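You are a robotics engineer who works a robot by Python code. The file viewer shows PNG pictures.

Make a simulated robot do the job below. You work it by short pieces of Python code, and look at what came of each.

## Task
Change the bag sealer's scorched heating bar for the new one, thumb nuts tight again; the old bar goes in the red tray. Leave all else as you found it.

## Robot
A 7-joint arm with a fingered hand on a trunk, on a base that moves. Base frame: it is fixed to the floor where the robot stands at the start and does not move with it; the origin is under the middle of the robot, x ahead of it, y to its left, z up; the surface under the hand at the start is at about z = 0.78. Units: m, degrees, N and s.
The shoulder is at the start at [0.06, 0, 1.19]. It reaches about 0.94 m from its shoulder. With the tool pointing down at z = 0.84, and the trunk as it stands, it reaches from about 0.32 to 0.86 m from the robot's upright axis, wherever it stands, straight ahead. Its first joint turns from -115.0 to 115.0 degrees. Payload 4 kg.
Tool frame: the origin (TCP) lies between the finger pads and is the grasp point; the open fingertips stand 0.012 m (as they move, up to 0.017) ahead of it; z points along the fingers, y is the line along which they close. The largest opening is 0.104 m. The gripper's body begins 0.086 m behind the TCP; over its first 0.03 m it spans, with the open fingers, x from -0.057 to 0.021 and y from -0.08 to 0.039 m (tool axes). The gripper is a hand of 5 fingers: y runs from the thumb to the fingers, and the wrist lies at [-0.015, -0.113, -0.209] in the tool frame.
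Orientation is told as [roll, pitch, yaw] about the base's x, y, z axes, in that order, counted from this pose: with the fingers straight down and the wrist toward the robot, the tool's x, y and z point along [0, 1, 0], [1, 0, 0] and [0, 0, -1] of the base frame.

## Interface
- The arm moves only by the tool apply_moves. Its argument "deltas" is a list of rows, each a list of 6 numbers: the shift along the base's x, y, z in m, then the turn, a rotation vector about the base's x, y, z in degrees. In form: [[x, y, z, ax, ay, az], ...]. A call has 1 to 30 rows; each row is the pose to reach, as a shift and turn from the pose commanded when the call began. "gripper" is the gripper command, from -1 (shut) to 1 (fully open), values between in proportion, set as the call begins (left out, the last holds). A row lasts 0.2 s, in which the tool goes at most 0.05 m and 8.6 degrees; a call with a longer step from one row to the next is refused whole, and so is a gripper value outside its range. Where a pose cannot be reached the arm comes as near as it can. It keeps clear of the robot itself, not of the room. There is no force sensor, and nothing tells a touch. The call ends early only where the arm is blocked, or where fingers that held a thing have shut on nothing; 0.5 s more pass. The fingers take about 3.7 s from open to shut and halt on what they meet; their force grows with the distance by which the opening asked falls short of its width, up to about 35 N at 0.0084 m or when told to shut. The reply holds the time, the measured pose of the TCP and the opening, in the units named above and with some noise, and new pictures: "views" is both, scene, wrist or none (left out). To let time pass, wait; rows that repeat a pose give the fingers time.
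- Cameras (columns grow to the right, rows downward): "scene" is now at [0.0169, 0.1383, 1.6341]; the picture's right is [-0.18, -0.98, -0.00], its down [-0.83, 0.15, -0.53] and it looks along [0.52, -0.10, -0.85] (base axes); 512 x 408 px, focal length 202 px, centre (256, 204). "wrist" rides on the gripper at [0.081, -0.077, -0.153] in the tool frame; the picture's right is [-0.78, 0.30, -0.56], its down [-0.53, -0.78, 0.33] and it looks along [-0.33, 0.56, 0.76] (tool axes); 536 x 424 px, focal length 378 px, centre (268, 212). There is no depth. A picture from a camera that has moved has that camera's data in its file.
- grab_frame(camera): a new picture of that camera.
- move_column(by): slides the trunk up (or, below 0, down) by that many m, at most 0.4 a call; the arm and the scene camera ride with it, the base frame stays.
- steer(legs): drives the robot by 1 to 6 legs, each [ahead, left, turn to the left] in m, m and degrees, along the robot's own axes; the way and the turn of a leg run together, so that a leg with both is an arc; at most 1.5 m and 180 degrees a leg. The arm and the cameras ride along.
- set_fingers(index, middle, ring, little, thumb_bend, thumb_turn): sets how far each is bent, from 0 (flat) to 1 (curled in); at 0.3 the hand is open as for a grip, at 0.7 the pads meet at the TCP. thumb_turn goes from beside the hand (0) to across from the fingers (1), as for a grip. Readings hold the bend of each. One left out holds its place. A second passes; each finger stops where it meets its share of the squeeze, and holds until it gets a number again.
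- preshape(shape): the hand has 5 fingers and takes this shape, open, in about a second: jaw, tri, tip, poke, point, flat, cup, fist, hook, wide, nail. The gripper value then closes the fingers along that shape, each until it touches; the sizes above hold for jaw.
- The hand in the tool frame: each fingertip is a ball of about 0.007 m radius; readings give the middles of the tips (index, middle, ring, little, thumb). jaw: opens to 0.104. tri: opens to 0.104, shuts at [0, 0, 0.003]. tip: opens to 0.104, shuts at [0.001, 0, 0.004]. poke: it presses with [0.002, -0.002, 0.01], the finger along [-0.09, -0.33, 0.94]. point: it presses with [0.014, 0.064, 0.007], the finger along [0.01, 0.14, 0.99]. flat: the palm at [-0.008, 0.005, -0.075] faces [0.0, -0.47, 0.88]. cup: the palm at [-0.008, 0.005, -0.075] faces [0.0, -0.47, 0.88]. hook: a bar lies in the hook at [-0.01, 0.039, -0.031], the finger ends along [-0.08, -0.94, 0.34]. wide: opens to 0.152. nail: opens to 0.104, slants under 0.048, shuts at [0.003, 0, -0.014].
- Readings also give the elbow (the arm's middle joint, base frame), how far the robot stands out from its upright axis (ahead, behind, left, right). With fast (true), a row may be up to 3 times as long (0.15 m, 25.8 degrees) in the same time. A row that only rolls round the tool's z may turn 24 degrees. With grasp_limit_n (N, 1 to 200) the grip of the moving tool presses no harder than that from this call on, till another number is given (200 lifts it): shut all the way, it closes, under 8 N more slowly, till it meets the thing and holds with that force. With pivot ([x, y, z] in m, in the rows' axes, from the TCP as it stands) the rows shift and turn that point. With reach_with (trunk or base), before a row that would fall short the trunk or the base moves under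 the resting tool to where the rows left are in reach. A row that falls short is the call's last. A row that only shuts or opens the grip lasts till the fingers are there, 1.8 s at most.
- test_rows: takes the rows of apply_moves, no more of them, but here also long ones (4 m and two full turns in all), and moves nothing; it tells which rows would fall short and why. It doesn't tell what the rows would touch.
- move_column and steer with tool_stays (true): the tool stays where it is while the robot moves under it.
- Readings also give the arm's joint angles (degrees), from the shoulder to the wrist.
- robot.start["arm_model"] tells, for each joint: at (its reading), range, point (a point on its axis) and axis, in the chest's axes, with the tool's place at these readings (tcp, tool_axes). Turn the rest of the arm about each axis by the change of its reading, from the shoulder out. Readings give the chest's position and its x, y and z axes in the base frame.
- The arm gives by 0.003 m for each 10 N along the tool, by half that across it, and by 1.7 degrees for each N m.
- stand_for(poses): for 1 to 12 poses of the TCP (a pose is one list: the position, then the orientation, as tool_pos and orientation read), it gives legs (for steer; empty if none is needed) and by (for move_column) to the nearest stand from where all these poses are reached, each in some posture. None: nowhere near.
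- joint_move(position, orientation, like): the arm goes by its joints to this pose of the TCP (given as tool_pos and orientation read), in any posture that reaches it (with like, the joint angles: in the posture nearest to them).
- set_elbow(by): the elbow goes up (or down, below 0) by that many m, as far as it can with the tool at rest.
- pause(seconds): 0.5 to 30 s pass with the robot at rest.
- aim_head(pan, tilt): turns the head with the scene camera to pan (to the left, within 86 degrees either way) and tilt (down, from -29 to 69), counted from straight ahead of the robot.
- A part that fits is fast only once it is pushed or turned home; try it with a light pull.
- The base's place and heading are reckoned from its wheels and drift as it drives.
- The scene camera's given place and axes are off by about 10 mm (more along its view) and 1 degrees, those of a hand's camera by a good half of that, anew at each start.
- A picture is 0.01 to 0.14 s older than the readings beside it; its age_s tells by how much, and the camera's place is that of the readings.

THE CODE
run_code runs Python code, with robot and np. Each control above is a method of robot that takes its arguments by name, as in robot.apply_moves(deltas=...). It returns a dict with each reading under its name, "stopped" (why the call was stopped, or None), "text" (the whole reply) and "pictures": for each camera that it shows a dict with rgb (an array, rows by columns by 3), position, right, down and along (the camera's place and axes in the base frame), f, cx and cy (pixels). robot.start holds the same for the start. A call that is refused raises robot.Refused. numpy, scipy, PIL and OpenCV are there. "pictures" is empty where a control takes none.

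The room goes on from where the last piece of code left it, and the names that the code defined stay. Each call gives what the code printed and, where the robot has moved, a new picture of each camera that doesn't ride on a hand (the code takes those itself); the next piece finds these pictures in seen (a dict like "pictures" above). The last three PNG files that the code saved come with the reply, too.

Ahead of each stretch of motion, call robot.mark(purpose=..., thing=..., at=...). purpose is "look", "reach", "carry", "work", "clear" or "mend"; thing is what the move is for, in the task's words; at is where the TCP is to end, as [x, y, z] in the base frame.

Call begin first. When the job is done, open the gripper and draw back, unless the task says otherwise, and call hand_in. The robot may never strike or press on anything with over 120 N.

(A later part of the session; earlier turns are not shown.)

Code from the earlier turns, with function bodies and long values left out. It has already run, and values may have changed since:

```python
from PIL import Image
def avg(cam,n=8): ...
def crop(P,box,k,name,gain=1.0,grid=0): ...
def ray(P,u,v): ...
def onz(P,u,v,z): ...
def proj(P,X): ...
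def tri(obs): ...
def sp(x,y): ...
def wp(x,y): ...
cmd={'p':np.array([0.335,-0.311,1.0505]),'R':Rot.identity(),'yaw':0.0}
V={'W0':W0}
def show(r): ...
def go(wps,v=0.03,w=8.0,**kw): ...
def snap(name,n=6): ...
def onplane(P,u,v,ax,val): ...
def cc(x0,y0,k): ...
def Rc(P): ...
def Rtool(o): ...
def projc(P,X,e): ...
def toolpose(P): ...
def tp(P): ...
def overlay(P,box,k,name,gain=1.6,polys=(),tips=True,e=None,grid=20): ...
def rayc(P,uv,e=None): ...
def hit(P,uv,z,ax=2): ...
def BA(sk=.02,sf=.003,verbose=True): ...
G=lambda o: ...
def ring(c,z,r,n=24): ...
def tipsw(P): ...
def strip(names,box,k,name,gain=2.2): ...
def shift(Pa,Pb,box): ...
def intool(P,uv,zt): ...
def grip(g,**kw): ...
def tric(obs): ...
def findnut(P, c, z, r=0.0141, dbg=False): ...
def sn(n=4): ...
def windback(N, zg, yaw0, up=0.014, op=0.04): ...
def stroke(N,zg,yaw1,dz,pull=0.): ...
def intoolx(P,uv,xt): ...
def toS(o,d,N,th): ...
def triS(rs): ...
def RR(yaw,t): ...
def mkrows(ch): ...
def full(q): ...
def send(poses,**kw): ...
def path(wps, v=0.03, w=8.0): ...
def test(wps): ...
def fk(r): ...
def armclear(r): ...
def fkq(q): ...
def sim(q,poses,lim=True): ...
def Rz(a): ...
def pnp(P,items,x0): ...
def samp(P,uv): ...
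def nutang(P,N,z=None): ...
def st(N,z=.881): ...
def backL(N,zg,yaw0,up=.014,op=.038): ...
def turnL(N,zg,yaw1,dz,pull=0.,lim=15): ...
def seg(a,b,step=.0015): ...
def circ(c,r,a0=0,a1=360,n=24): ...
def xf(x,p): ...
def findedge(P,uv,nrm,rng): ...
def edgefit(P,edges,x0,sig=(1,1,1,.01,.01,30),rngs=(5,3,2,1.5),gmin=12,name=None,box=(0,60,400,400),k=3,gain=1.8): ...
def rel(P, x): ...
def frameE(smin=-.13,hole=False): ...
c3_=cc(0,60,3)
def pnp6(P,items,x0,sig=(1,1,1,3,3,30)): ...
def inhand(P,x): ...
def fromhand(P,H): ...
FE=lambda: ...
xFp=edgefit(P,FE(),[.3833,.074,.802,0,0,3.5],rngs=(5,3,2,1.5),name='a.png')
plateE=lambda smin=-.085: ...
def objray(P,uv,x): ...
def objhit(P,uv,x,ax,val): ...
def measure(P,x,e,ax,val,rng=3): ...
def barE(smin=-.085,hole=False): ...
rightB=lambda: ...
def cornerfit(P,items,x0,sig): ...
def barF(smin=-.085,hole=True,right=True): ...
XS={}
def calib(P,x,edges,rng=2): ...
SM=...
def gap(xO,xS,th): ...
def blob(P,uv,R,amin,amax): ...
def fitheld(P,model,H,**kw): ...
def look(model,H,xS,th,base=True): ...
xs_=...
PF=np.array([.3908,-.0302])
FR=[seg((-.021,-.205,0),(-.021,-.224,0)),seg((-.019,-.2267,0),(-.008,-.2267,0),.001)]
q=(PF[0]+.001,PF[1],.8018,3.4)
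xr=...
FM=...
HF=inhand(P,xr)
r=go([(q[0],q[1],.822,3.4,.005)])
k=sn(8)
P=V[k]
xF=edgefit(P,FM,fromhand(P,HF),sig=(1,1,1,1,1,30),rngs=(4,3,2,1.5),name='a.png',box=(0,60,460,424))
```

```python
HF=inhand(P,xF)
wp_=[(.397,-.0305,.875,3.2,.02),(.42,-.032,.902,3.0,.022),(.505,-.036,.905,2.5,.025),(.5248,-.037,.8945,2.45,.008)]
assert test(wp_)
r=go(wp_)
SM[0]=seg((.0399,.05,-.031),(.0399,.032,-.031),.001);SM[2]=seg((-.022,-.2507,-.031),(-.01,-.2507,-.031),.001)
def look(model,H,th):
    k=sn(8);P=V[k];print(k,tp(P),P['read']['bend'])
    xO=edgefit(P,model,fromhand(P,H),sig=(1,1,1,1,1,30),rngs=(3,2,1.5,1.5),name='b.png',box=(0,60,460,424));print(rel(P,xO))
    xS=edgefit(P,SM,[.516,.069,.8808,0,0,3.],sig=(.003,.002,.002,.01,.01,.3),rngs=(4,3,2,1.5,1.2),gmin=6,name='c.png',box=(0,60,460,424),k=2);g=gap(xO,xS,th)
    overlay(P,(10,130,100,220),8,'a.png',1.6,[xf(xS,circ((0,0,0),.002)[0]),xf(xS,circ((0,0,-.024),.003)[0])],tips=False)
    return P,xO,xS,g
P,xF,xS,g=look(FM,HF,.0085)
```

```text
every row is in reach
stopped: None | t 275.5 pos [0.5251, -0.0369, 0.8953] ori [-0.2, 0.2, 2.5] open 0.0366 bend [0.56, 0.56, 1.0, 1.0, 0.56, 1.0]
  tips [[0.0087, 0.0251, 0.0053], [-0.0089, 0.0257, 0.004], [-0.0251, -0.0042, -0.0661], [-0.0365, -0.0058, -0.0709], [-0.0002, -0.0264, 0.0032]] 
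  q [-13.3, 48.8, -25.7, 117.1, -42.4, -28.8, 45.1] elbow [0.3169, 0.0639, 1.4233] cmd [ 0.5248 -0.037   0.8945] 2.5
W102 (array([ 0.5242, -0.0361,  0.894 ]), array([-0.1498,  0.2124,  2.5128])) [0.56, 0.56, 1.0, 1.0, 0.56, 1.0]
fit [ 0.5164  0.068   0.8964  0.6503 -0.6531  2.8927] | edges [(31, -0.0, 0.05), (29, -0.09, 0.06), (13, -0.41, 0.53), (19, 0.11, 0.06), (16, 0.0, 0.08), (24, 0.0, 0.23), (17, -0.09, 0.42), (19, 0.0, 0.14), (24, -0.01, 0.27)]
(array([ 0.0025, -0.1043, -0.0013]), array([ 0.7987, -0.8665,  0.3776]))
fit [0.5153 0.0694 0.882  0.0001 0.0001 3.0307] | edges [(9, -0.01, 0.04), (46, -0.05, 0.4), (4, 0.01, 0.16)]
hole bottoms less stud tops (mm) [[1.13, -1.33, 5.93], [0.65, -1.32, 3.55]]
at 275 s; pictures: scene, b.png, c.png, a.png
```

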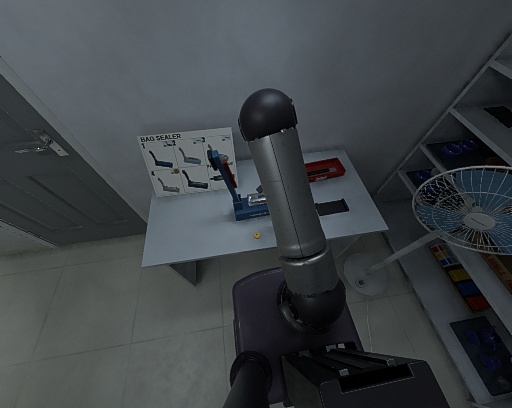

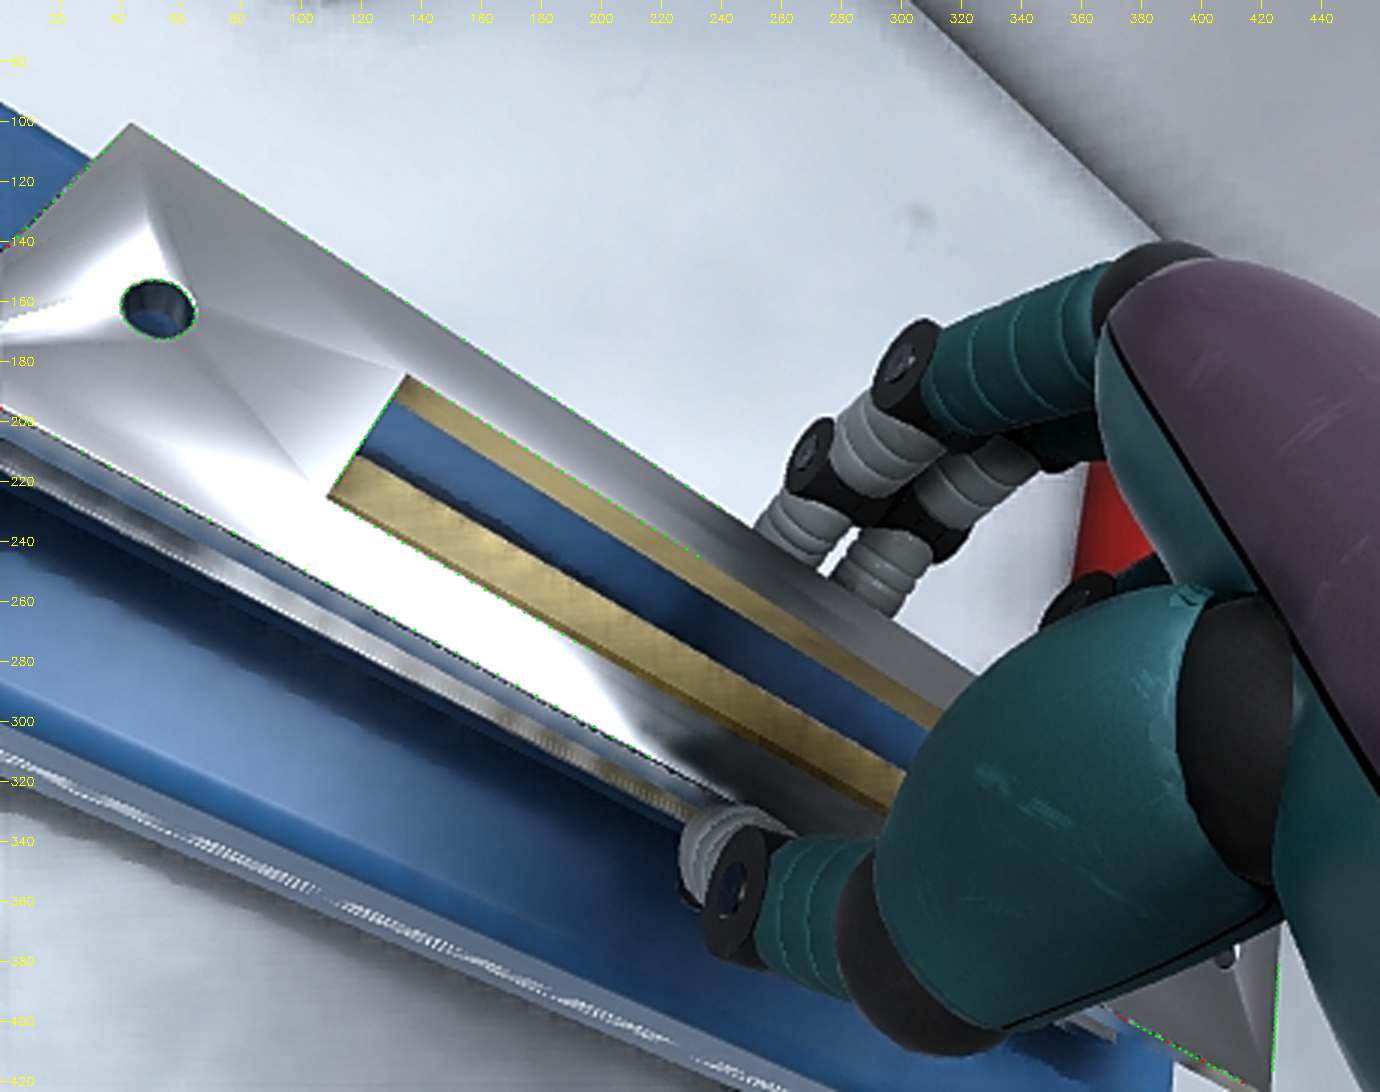

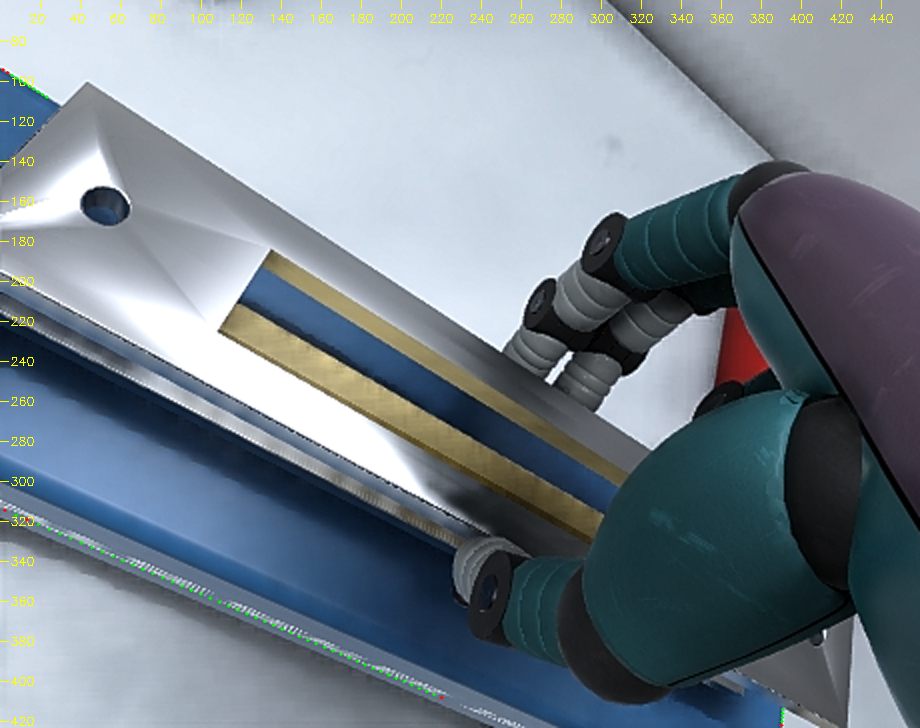

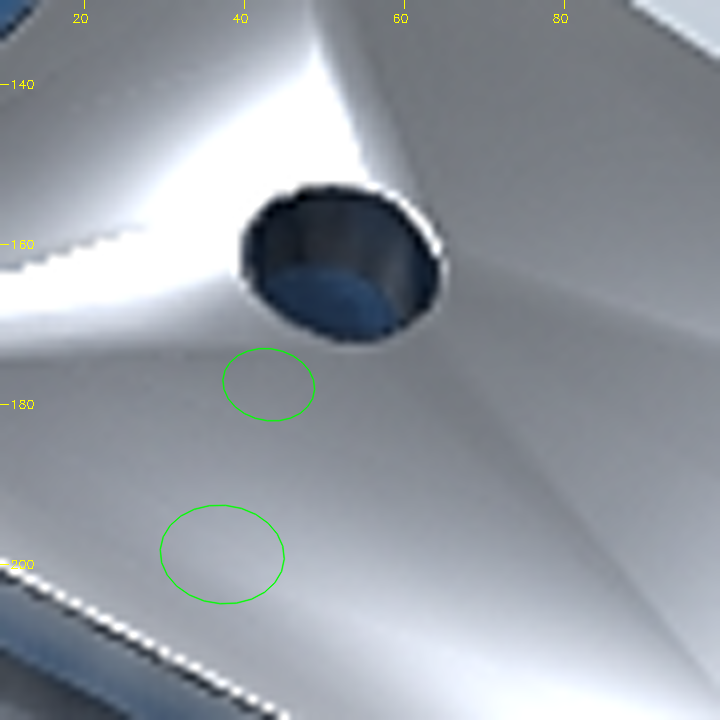

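```python
HF=inhand(P,xF)
r=go([(cmd['p'][0]-.0009,cmd['p'][1]+.0010,cmd['p'][2]-.0028,cmd['yaw']+.12,.002)])
P,xF,xS,g=look(FM,HF,.0085);HF=inhand(P,xF)
```

```text
stopped: None | t 276.4 pos [0.524, -0.035, 0.8908] ori [-0.3, 0.2, 2.5] open 0.0366 bend [0.56, 0.56, 1.0, 1.0, 0.56, 1.0]
  tips [[0.0087, 0.0251, 0.0053], [-0.0089, 0.0257, 0.004], [-0.0251, -0.0042, -0.0661], [-0.0365, -0.0058, -0.0709], [0.0011, -0.0274, 0.0031]] 
  q [-13.7, 49.4, -25.9, 117.1, -41.5, -29.3, 44.6] elbow [0.3178, 0.0622, 1.4176] cmd [ 0.5239 -0.036   0.8917] 2.6
W103 (array([ 0.5247, -0.035 ,  0.8915]), array([-0.1749,  0.1078,  2.4447])) [0.56, 0.56, 1.0, 1.0, 0.56, 1.0]
fit [ 0.5186  0.0692  0.8941  0.6683 -0.5894  1.9623] | edges [(31, 0.01, 0.06), (29, -0.09, 0.1), (14, -0.14, 0.39), (19, 0.01, 0.06), (16, 0.01, 0.13), (24, 0.01, 0.32), (14, -0.08, 0.39), (19, -0.1, 0.14), (24, 0.15, 0.27)]
(array([ 0.0025, -0.1044, -0.0014]), array([ 0.8442, -0.6957, -0.4846]))
fit [0.5169 0.0705 0.8825 0.0002 0.0001 3.0001] | edges [(10, 0.02, 0.04), (43, -0.05, 0.37), (3, 0.1, 0.66)]
hole bottoms less stud tops (mm) [[1.79, -1.25, 3.16], [-1.99, -1.2, 0.71]]
at 276 s; pictures: scene, b.png, c.png, a.png
```

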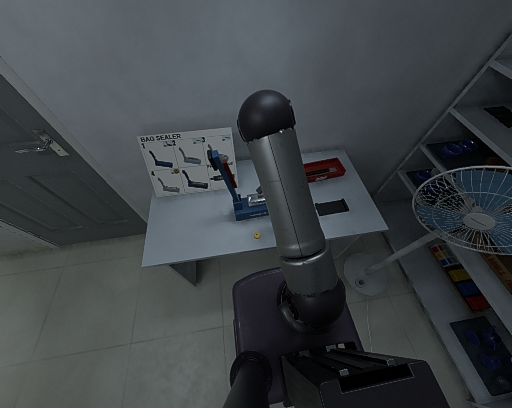

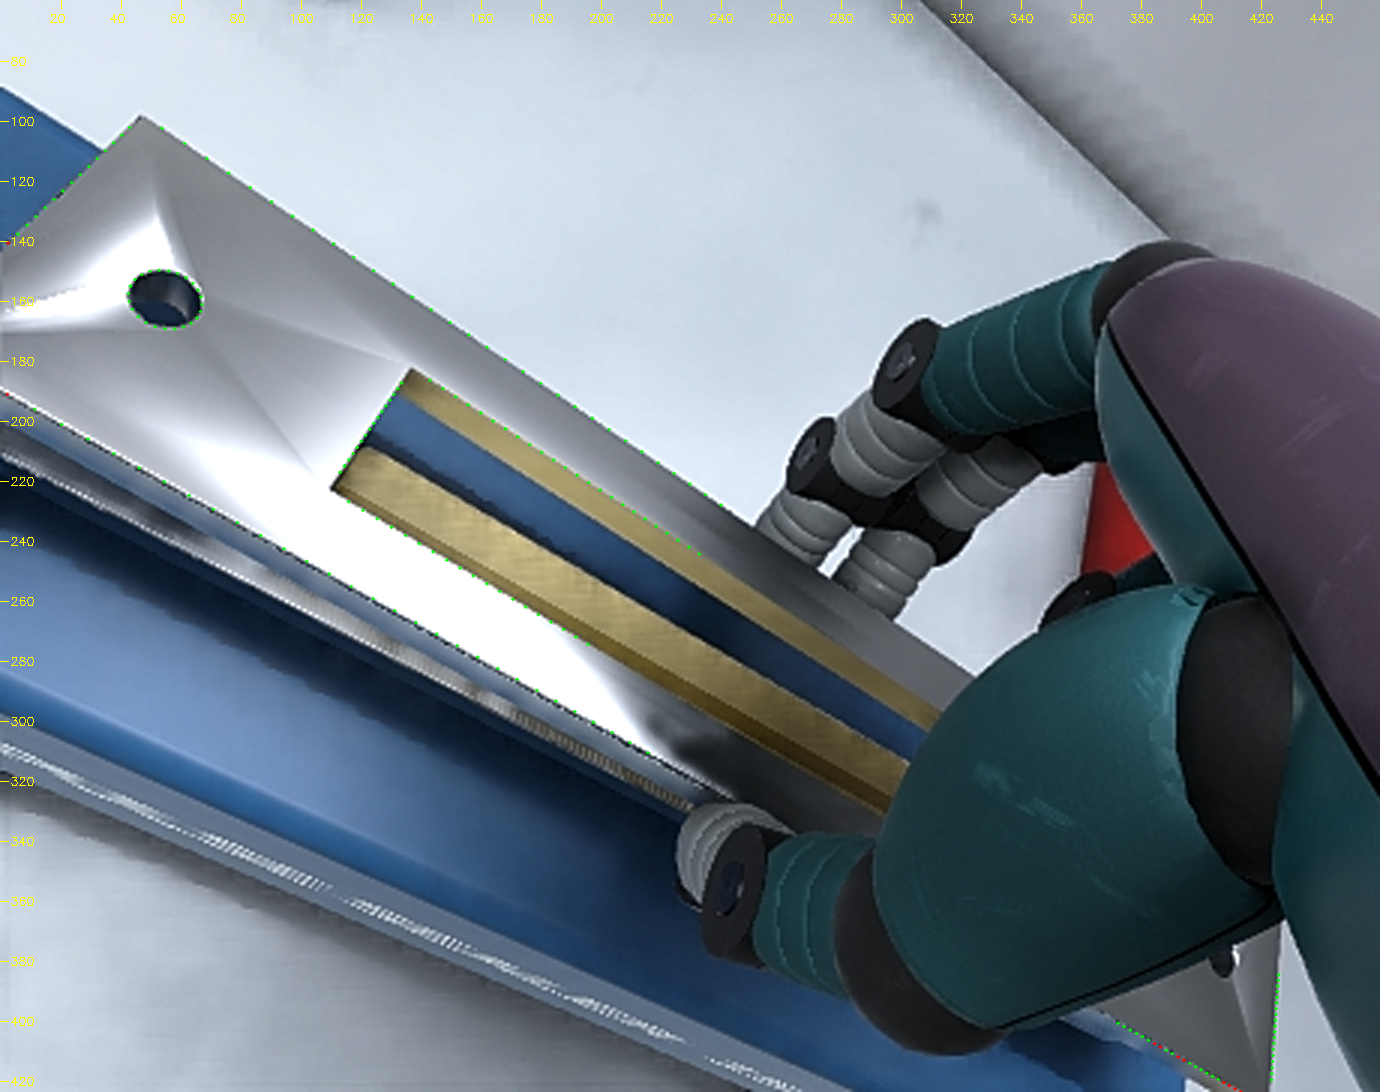

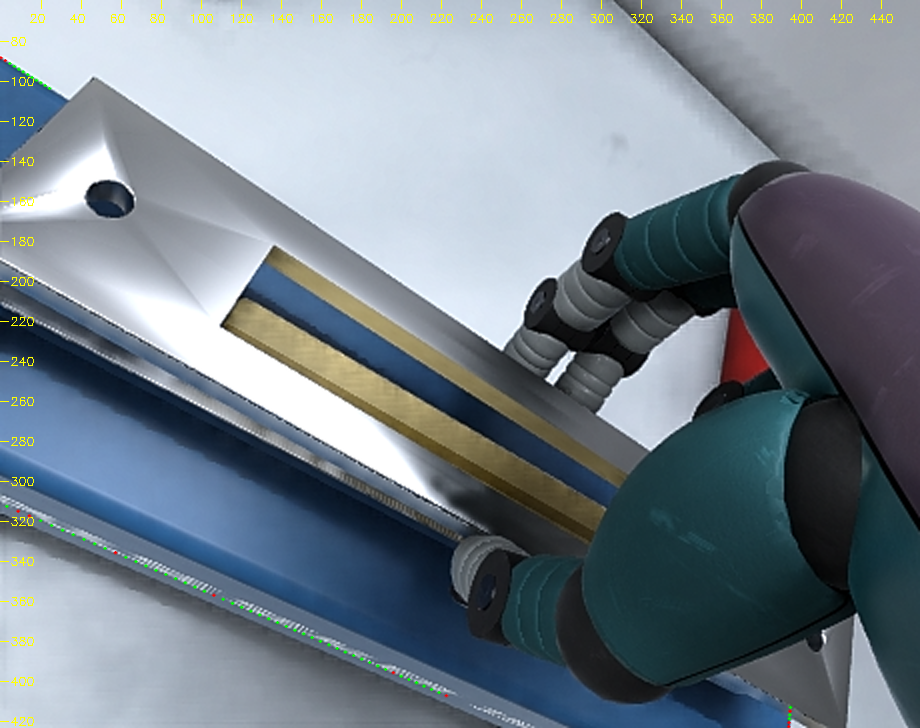

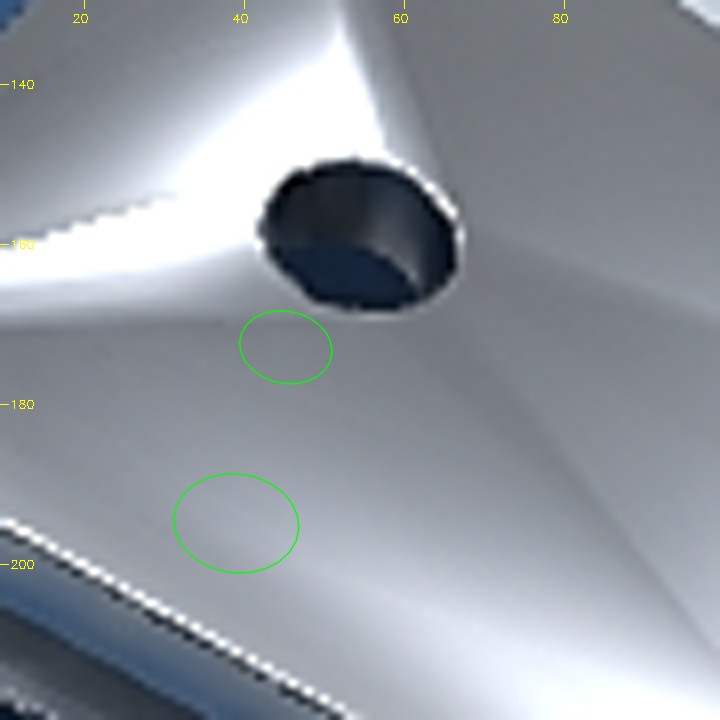

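```python
a=objhit(V['W98'],c3_(366,464),XS['W98'],2,-.010);b=objhit(P,c3_(366,446),xS,2,-.010);print(a,b)
ds=np.clip((b-a)[1],-.001,.001)
r=go([(cmd['p'][0]+.0002,cmd['p'][1]+.0012+ds*.7,cmd['p'][2],cmd['yaw']+1.15),(cmd['p'][0]+.0002,cmd['p'][1]+.0012+ds*.7,cmd['p'][2]-.0035,cmd['yaw']+1.15,.0018)])
P,xF,xS,g=look(FM,HF,.0085);HF=inhand(P,xF)
```

```text
[ 0.0078 -0.0299 -0.01  ] [ 0.0081 -0.032  -0.01  ]
stopped: None | t 277.3 pos [0.5233, -0.0341, 0.8889] ori [-0.2, 0.3, 3.6] open 0.0368 bend [0.56, 0.56, 1.0, 1.0, 0.56, 1.0]
  tips [[0.0087, 0.0251, 0.0053], [-0.0086, 0.0249, 0.0041], [-0.0251, -0.0042, -0.0661], [-0.0365, -0.0058, -0.0709], [0.0011, -0.0274, 0.0031]] 
  q [-12.9, 49.7, -25.5, 116.9, -42.8, -30.0, 44.4] elbow [0.3223, 0.0594, 1.4159] cmd [ 0.5241 -0.0355  0.8882] 3.7
W104 (array([ 0.524 , -0.034 ,  0.8891]), array([0.0284, 0.1926, 3.7315])) [0.56, 0.56, 1.0, 1.0, 0.56, 1.0]
fit [ 0.5157  0.0701  0.8902 -0.1551 -0.6967  3.2073] | edges [(31, -0.0, 0.08), (29, -0.01, 0.09), (14, -0.1, 0.46), (19, -0.0, 0.05), (16, -0.0, 0.09), (24, -0.0, 0.14), (16, -0.25, 0.57), (19, 0.0, 0.15), (23, 0.0, 0.4)]
(array([ 0.0024, -0.1044, -0.0014]), array([-0.1817, -0.8896, -0.5238]))
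fit [ 0.5169  0.0687  0.8817 -0.     -0.      2.9973] | edges [(17, 0.01, 0.02), (44, -0.1, 0.39), (1, -0.02, 0.0)]
hole bottoms less stud tops (mm) [[-1.04, 1.49, 0.05], [-0.28, 1.49, 0.62]]
at 277 s; pictures: scene, b.png, c.png, a.png
```

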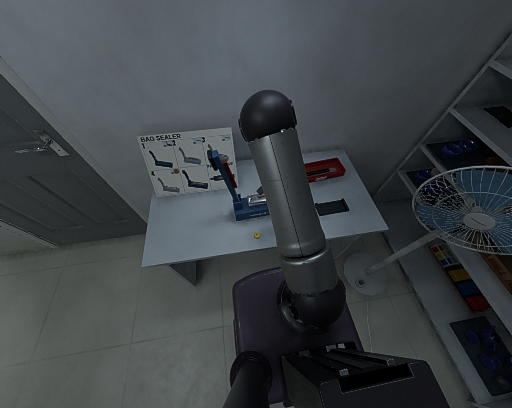

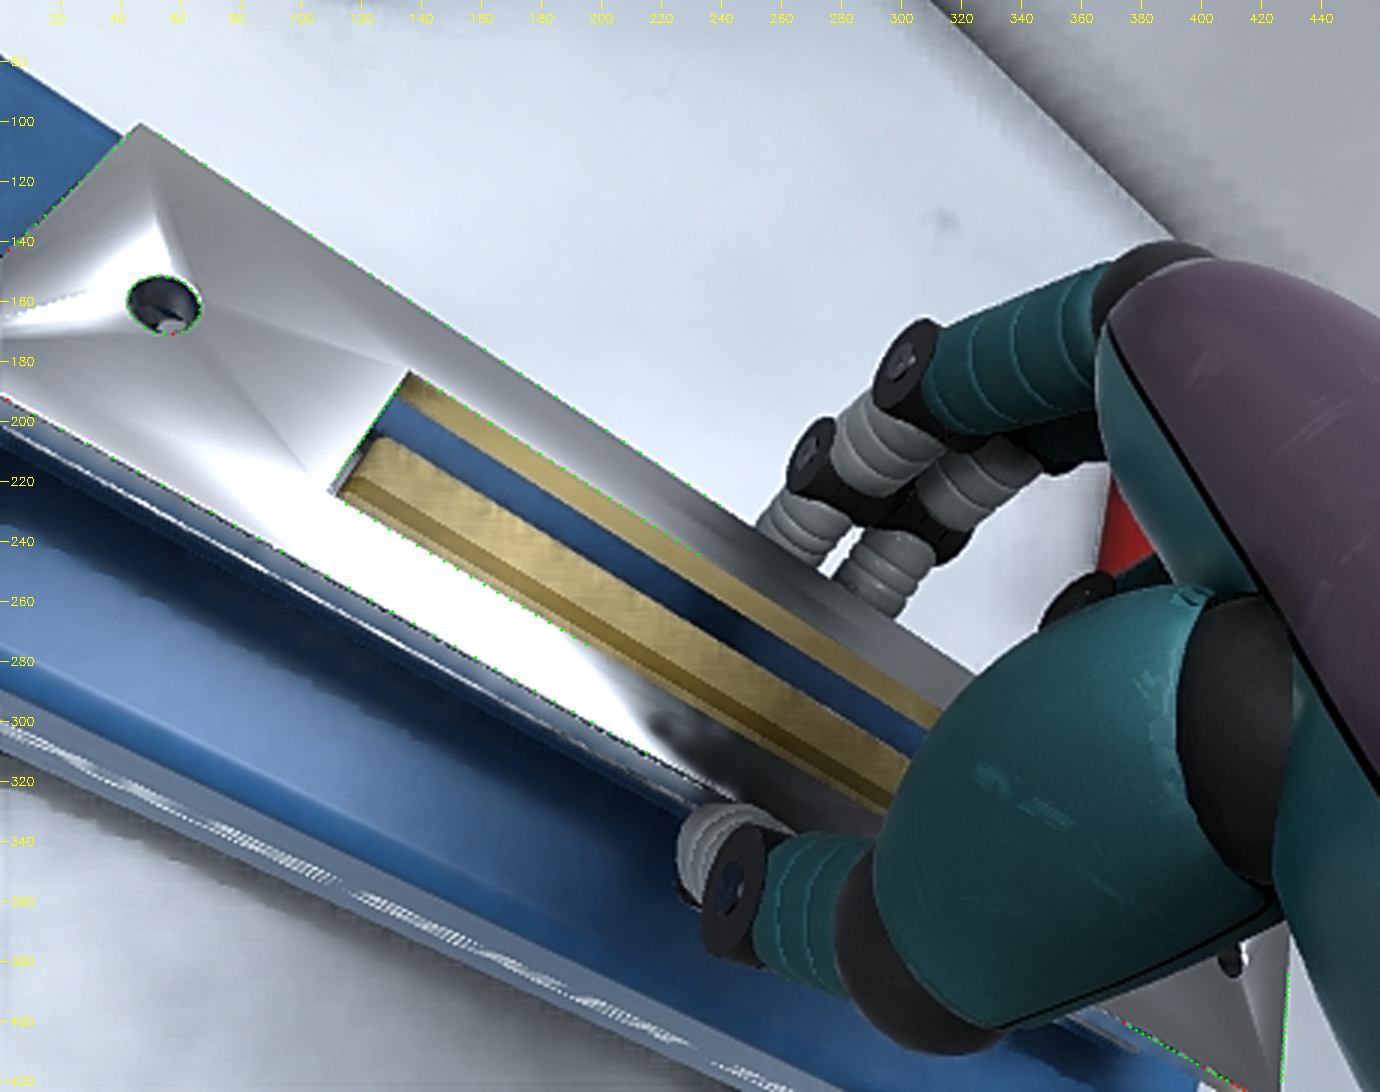

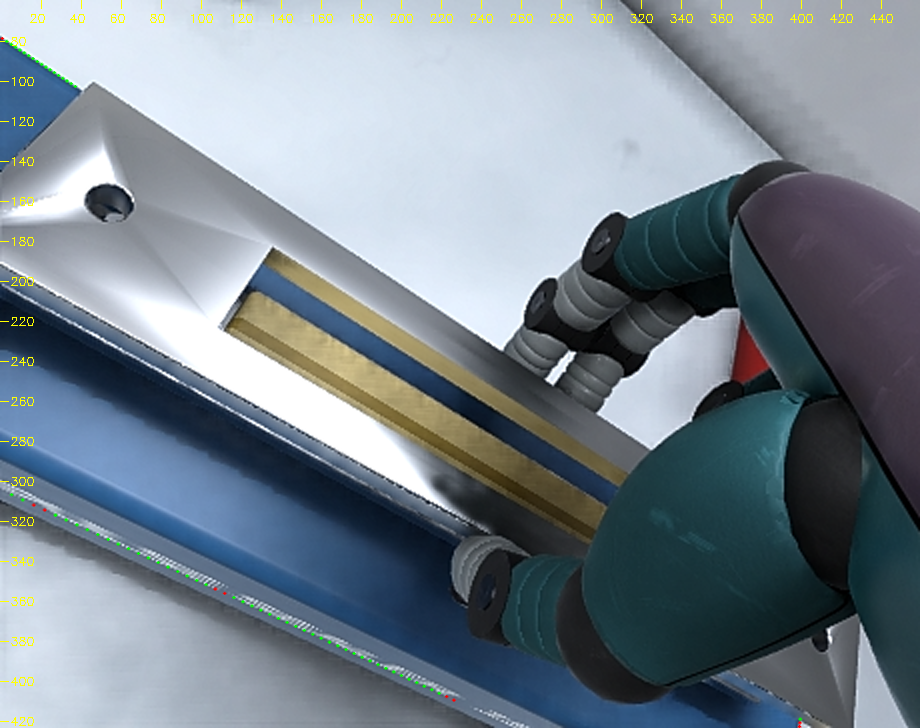

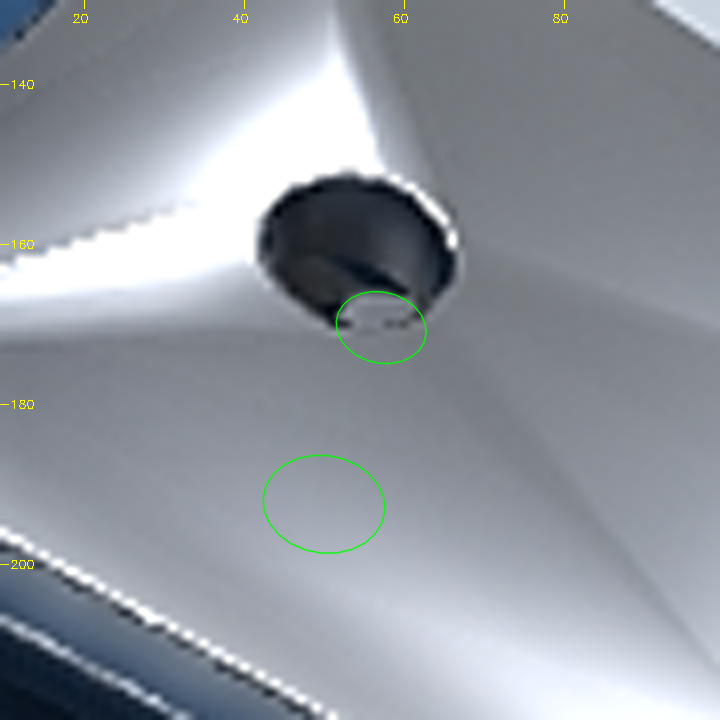

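```python
p_=cmd['p']+[.0007,-.0015,0];y_=cmd['yaw']-.2
r=go([(p_[0],p_[1],p_[2]+.0003,y_),(p_[0],p_[1],p_[2]-.0036,y_,.0013)])
P,xF,xS,g=look(FM,HF,.0085);HF=inhand(P,xF)
```

```text
stopped: None | t 278.6 pos [0.525, -0.0372, 0.8844] ori [-0.1, 0.2, 3.6] open 0.0356 bend [0.55, 0.56, 1.0, 1.0, 0.56, 1.0]
  tips [[0.0088, 0.0254, 0.0036], [-0.009, 0.0259, 0.0042], [-0.0251, -0.0042, -0.0661], [-0.0365, -0.0058, -0.0709], [0.0011, -0.0274, 0.0031]] 
  q [-12.5, 50.7, -25.4, 116.4, -42.5, -30.6, 44.1] elbow [0.3223, 0.0575, 1.4137] cmd [ 0.5248 -0.037   0.8846] 3.5
W105 (array([ 0.5248, -0.0365,  0.8841]), array([0.0936, 0.2716, 3.7775])) [0.55, 0.56, 1.0, 1.0, 0.56, 1.0]
fit [ 0.5165  0.0676  0.8851 -0.0662 -0.4916  3.3183] | edges [(31, -0.0, 0.07), (29, 0.0, 0.09), (14, -0.01, 0.46), (19, 0.0, 0.07), (16, 0.0, 0.06), (24, -0.1, 0.14), (17, 0.31, 0.59), (19, -0.0, 0.16), (21, 0.1, 0.41)]
(array([ 0.0023, -0.1045, -0.0011]), array([-0.1576, -0.7639, -0.458 ]))
fit [0.5163 0.0698 0.8816 0.0001 0.     3.0176] | edges [(13, -0.01, 0.04), (44, -0.03, 0.4), (1, 0.04, 0.0)]
hole bottoms less stud tops (mm) [[0.18, -2.22, -5.02], [1.28, -2.21, -4.78]]
at 279 s; pictures: scene, b.png, c.png, a.png
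```

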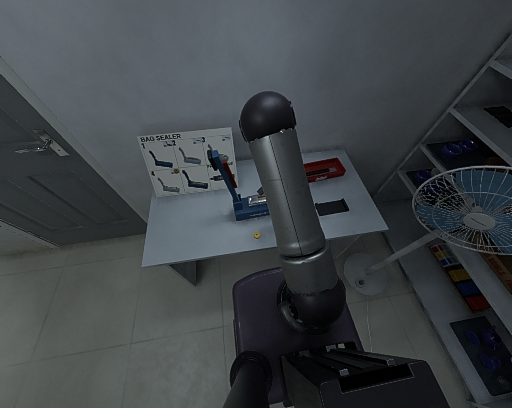

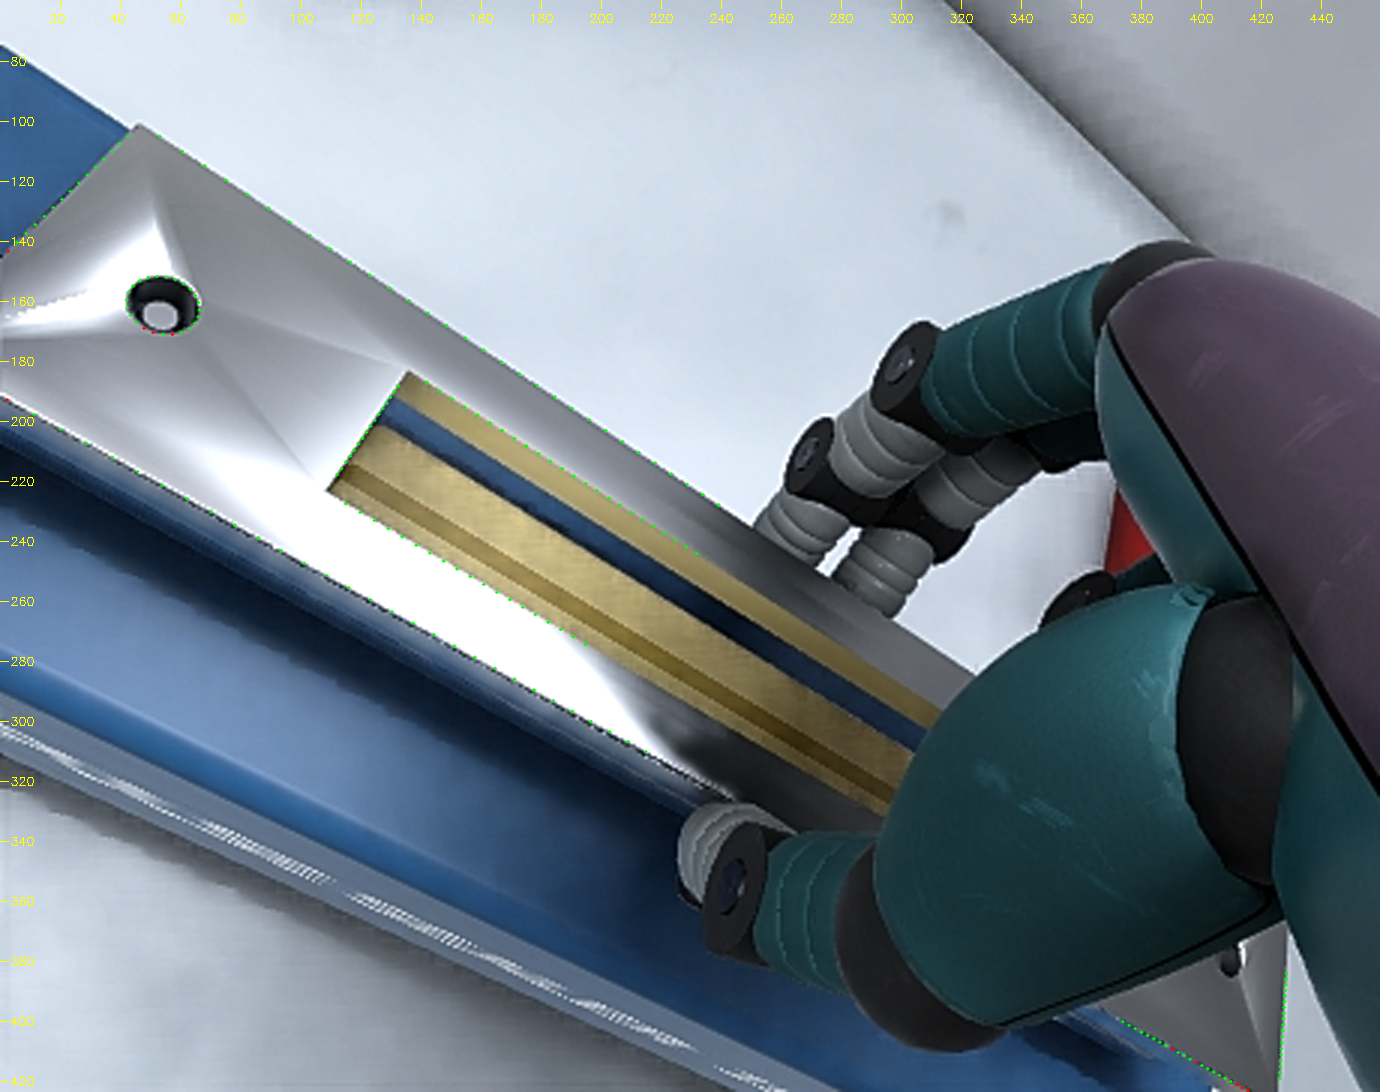

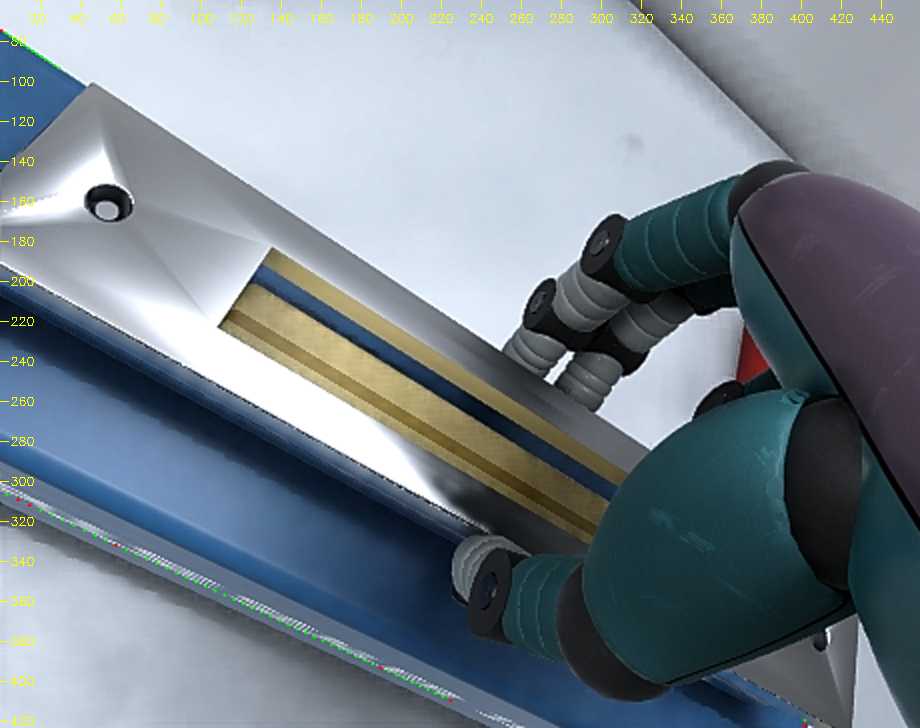

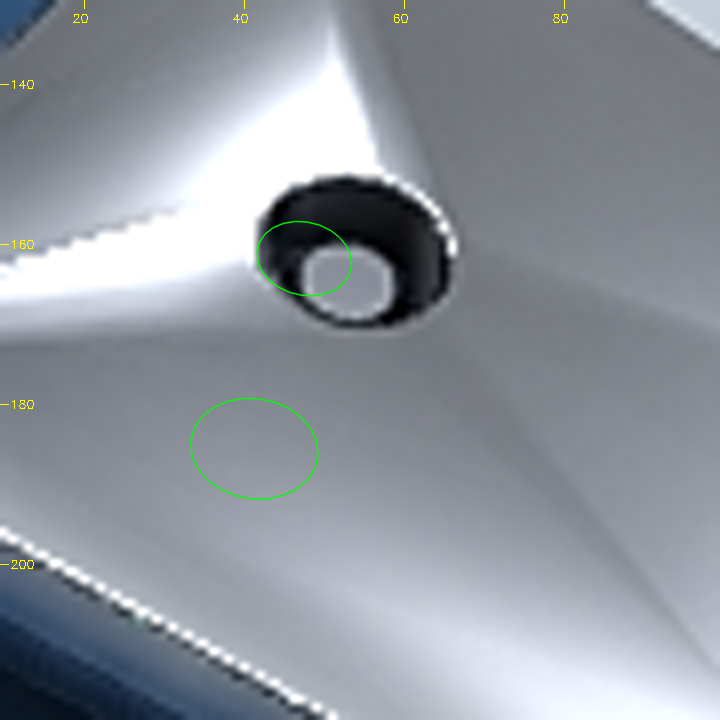

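```python
p_=cmd['p']+[-.0009,0,0];y_=cmd['yaw']-.25
r=go([(p_[0],p_[1],.881,y_,.002),(p_[0],p_[1],.873,y_,.0025)])
k=sn(4);P=V[k];xF=edgefit(P,FM,fromhand(P,HF),sig=(1,1,1,1,1,30),rngs=(4,3,2,1.5));t_,a_=rel(P,xF);print(t_,a_)
if abs(a_[0])<1.5 and xF[2]<.877:
    r=go([(p_[0],p_[1],.8628,y_,.0026)])
k=sn(8);P=V[k];print(k,tp(P));xF=edgefit(P,FM[:4]+FM[6:8],fromhand(P,HF),sig=(1,1,1,1,1,30),rngs=(3,2,1.5),name='b.png',box=(0,60,460,424));print(rel(P,xF))
```

```text
stopped: None | t 280.5 pos [0.5232, -0.0358, 0.8729] ori [-0.1, 0.2, 3.2] open 0.035 bend [0.55, 0.55, 1.0, 1.0, 0.56, 1.0]
  tips [[0.0088, 0.0254, 0.0036], [-0.009, 0.0259, 0.0042], [-0.0251, -0.0042, -0.0661], [-0.0365, -0.0058, -0.0709], [-0.0004, -0.0259, 0.0028]] 
  q [-13.1, 52.8, -25.7, 116.2, -39.8, -31.9, 42.9] elbow [0.331, 0.0632, 1.4019] cmd [ 0.5239 -0.037   0.873 ] 3.3
fit [0.516  0.0674 0.8776 2.4659 0.1137 2.8771] | edges [(31, 0.01, 0.19), (30, -0.11, 0.06), (15, 0.11, 0.45), (11, 0.96, 0.77), (16, -0.0, 0.07), (24, -0.17, 0.16), (19, 0.23, 0.46), (19, -0.02, 0.15), (21, 0.18, 0.5)]
[ 0.002  -0.1043 -0.0016] [ 2.3337 -0.0918 -0.3221]
W107 (array([ 0.5232, -0.0365,  0.8715]), array([0.1333, 0.2048, 3.1994]))
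fit [ 0.5166  0.0677  0.8763  2.9819 -1.3485  3.0091] | edges [(31, -0.02, 0.11), (30, -0.01, 0.08), (15, 0.06, 0.27), (8, 0.38, 0.86), (21, -0.04, 0.43)]
(array([ 0.001 , -0.1045,  0.0007]), array([ 2.8492, -1.5537, -0.1867]))
at 280 s; pictures: scene, b.png
```

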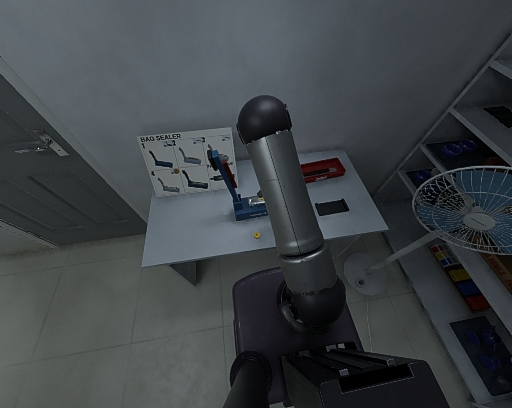

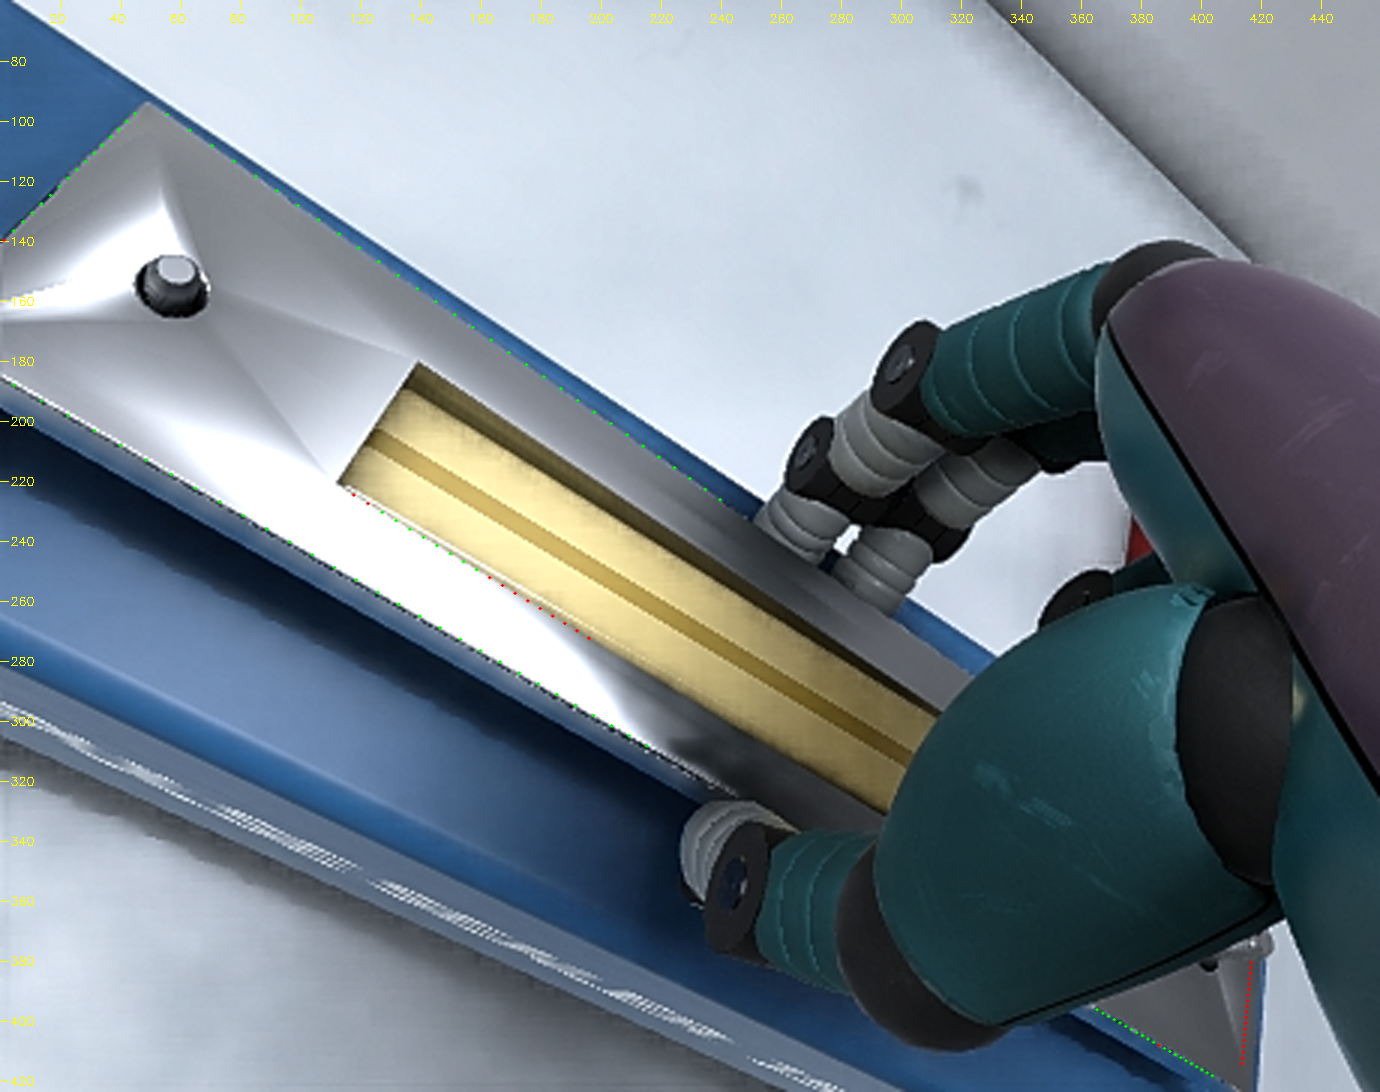

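```python
xF=edgefit(P,FM,[0.516,0.0674,0.8776,2.4659,0.1137,2.8771],sig=(1,1,1,1,1,30),rngs=(2,1.5));HF2=inhand(P,xF)
p_=cmd['p']+[-.0005,.0009,0];y_=cmd['yaw']+.2
r=go([(p_[0],p_[1],.873,y_),(p_[0],p_[1],.8715,y_)])
k=sn(6);P=V[k];print(k,tp(P))
for H in (HF,HF2):
    xF=edgefit(P,FM,fromhand(P,H),sig=(1,1,1,1,1,30),rngs=(4,3,2,1.5),name='b.png',box=(0,60,460,424));print(rel(P,xF))
```

```text
fit [0.516  0.0674 0.8777 2.4751 0.1359 2.8817] | edges [(31, 0.01, 0.19), (30, -0.06, 0.06), (15, 0.1, 0.44), (12, 0.94, 0.84), (16, -0.0, 0.07), (24, -0.18, 0.16), (20, 0.21, 0.46), (19, -0.01, 0.16), (21, 0.15, 0.5)]
stopped: None | t 281.5 pos [0.5234, -0.0357, 0.8711] ori [0.0, 0.2, 3.1] open 0.0364 bend [0.55, 0.55, 1.0, 1.0, 0.56, 1.0]
  tips [[0.0088, 0.0254, 0.0036], [-0.0074, 0.0258, 0.0033], [-0.0251, -0.0042, -0.0661], [-0.0365, -0.0058, -0.0709], [-0.0004, -0.0259, 0.0028]] 
  q [-13.3, 53.2, -25.6, 116.1, -39.3, -31.9, 42.8] elbow [0.334, 0.066, 1.399] cmd [ 0.5234 -0.0361  0.8715] 3.5
W108 (array([ 0.5227, -0.0339,  0.8702]), array([0.0311, 0.3217, 3.1806]))
fit [0.5152 0.0702 0.8758 1.6827 0.3391 2.9508] | edges [(31, 0.0, 0.18), (29, 0.02, 0.09), (14, 0.06, 0.46), (19, -0.18, 0.07), (16, 0.11, 0.32), (24, -0.24, 0.17), (20, 0.26, 0.43), (19, -0.1, 0.13), (19, 0.12, 0.53)]
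(array([ 0.0022, -0.1044, -0.0025]), array([ 1.6529,  0.0173, -0.2297]))
fit [0.5151 0.0701 0.8758 1.704  0.3933 2.96  ] | edges [(31, 0.01, 0.18), (29, 0.01, 0.08), (14, 0.06, 0.49), (19, -0.19, 0.07), (16, 0.13, 0.32), (24, -0.24, 0.16), (20, 0.25, 0.43), (19, -0.09, 0.12), (19, 0.11, 0.51)]
(array([ 0.0022, -0.1044, -0.0025]), array([ 1.6742,  0.0716, -0.2206]))
at 282 s; pictures: scene, b.png
```

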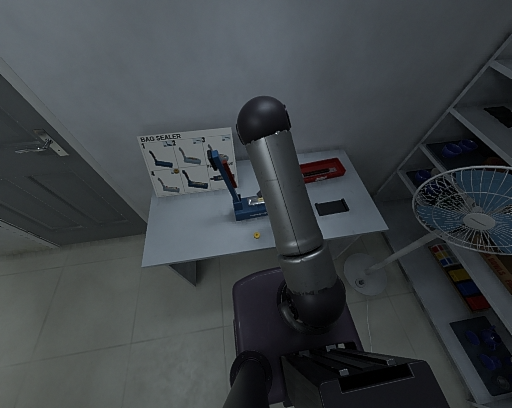

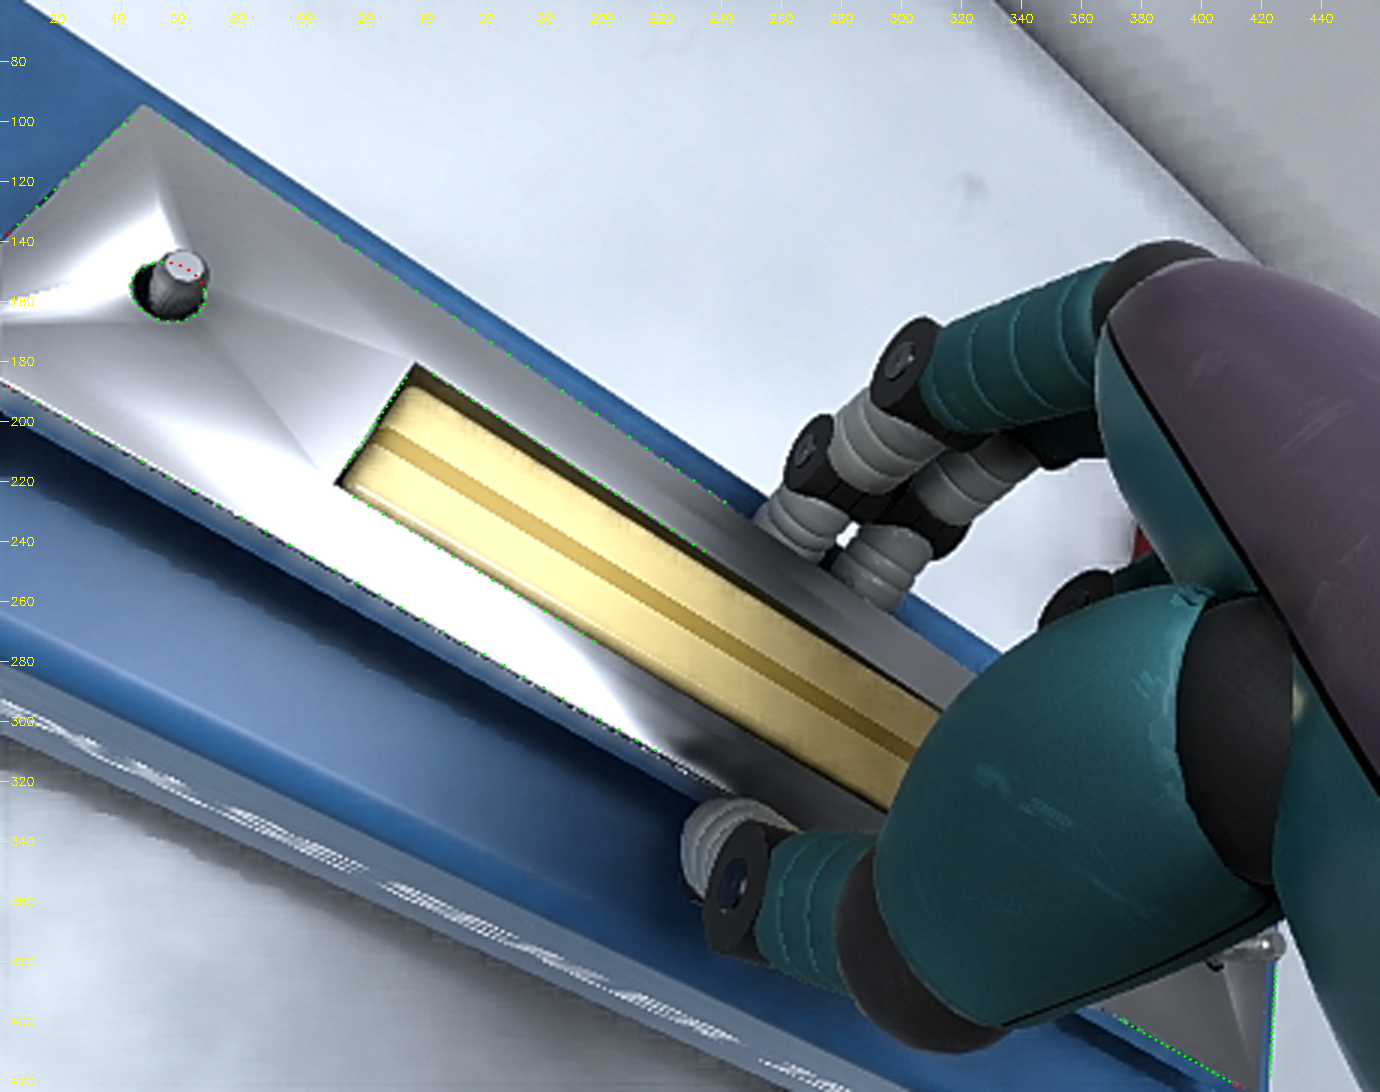

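```python
p_=cmd['p']+[.0001,-.0004,0];y_=cmd['yaw']
r=go([(p_[0],p_[1],.8628,y_,.0022)])
k=sn(6);P=V[k];print(k,tp(P))
xF=edgefit(P,FM[:3]+FM[6:7],fromhand(P,HF),sig=(1,1,1,1,1,30),rngs=(4,3,2,1.5),name='b.png',box=(0,60,460,424));print(rel(P,xF))
Image.fromarray(np.vstack([np.hstack([crop(V[n],(20,115,100,185),7,None,1.5) for n in ['W78',k]]),np.hstack([crop(V[n],(370,354,450,424),7,None,2.2) for n in ['W78',k]])])).save('a.png')
```

```text
stopped: None | t 282.9 pos [0.524, -0.0343, 0.8652] ori [0.0, 0.3, 3.2] open 0.0364 bend [0.56, 0.56, 1.0, 1.0, 0.56, 1.0]
  tips [[0.009, 0.0256, 0.0043], [-0.008, 0.0251, 0.0042], [-0.0251, -0.0042, -0.0661], [-0.0365, -0.0058, -0.0709], [-0.0001, -0.0277, 0.0035]] 
  q [-13.2, 54.4, -25.5, 115.5, -38.6, -32.5, 42.4] elbow [0.3368, 0.0633, 1.3953] cmd [ 0.5235 -0.0365  0.8628] 3.5
W109 (array([ 0.5234, -0.0345,  0.8641]), array([0.1035, 0.1093, 3.1695]))
fit [ 0.5158  0.07    0.865   0.197  -1.662   3.0961] | edges [(31, -0.01, 0.12), (29, 0.0, 0.09), (14, -0.04, 0.26), (21, -0.11, 0.39)]
(array([ 0.0019, -0.1047, -0.0006]), array([ 0.0936, -1.7715, -0.0702]))
at 283 s; pictures: scene, b.png, a.png
```

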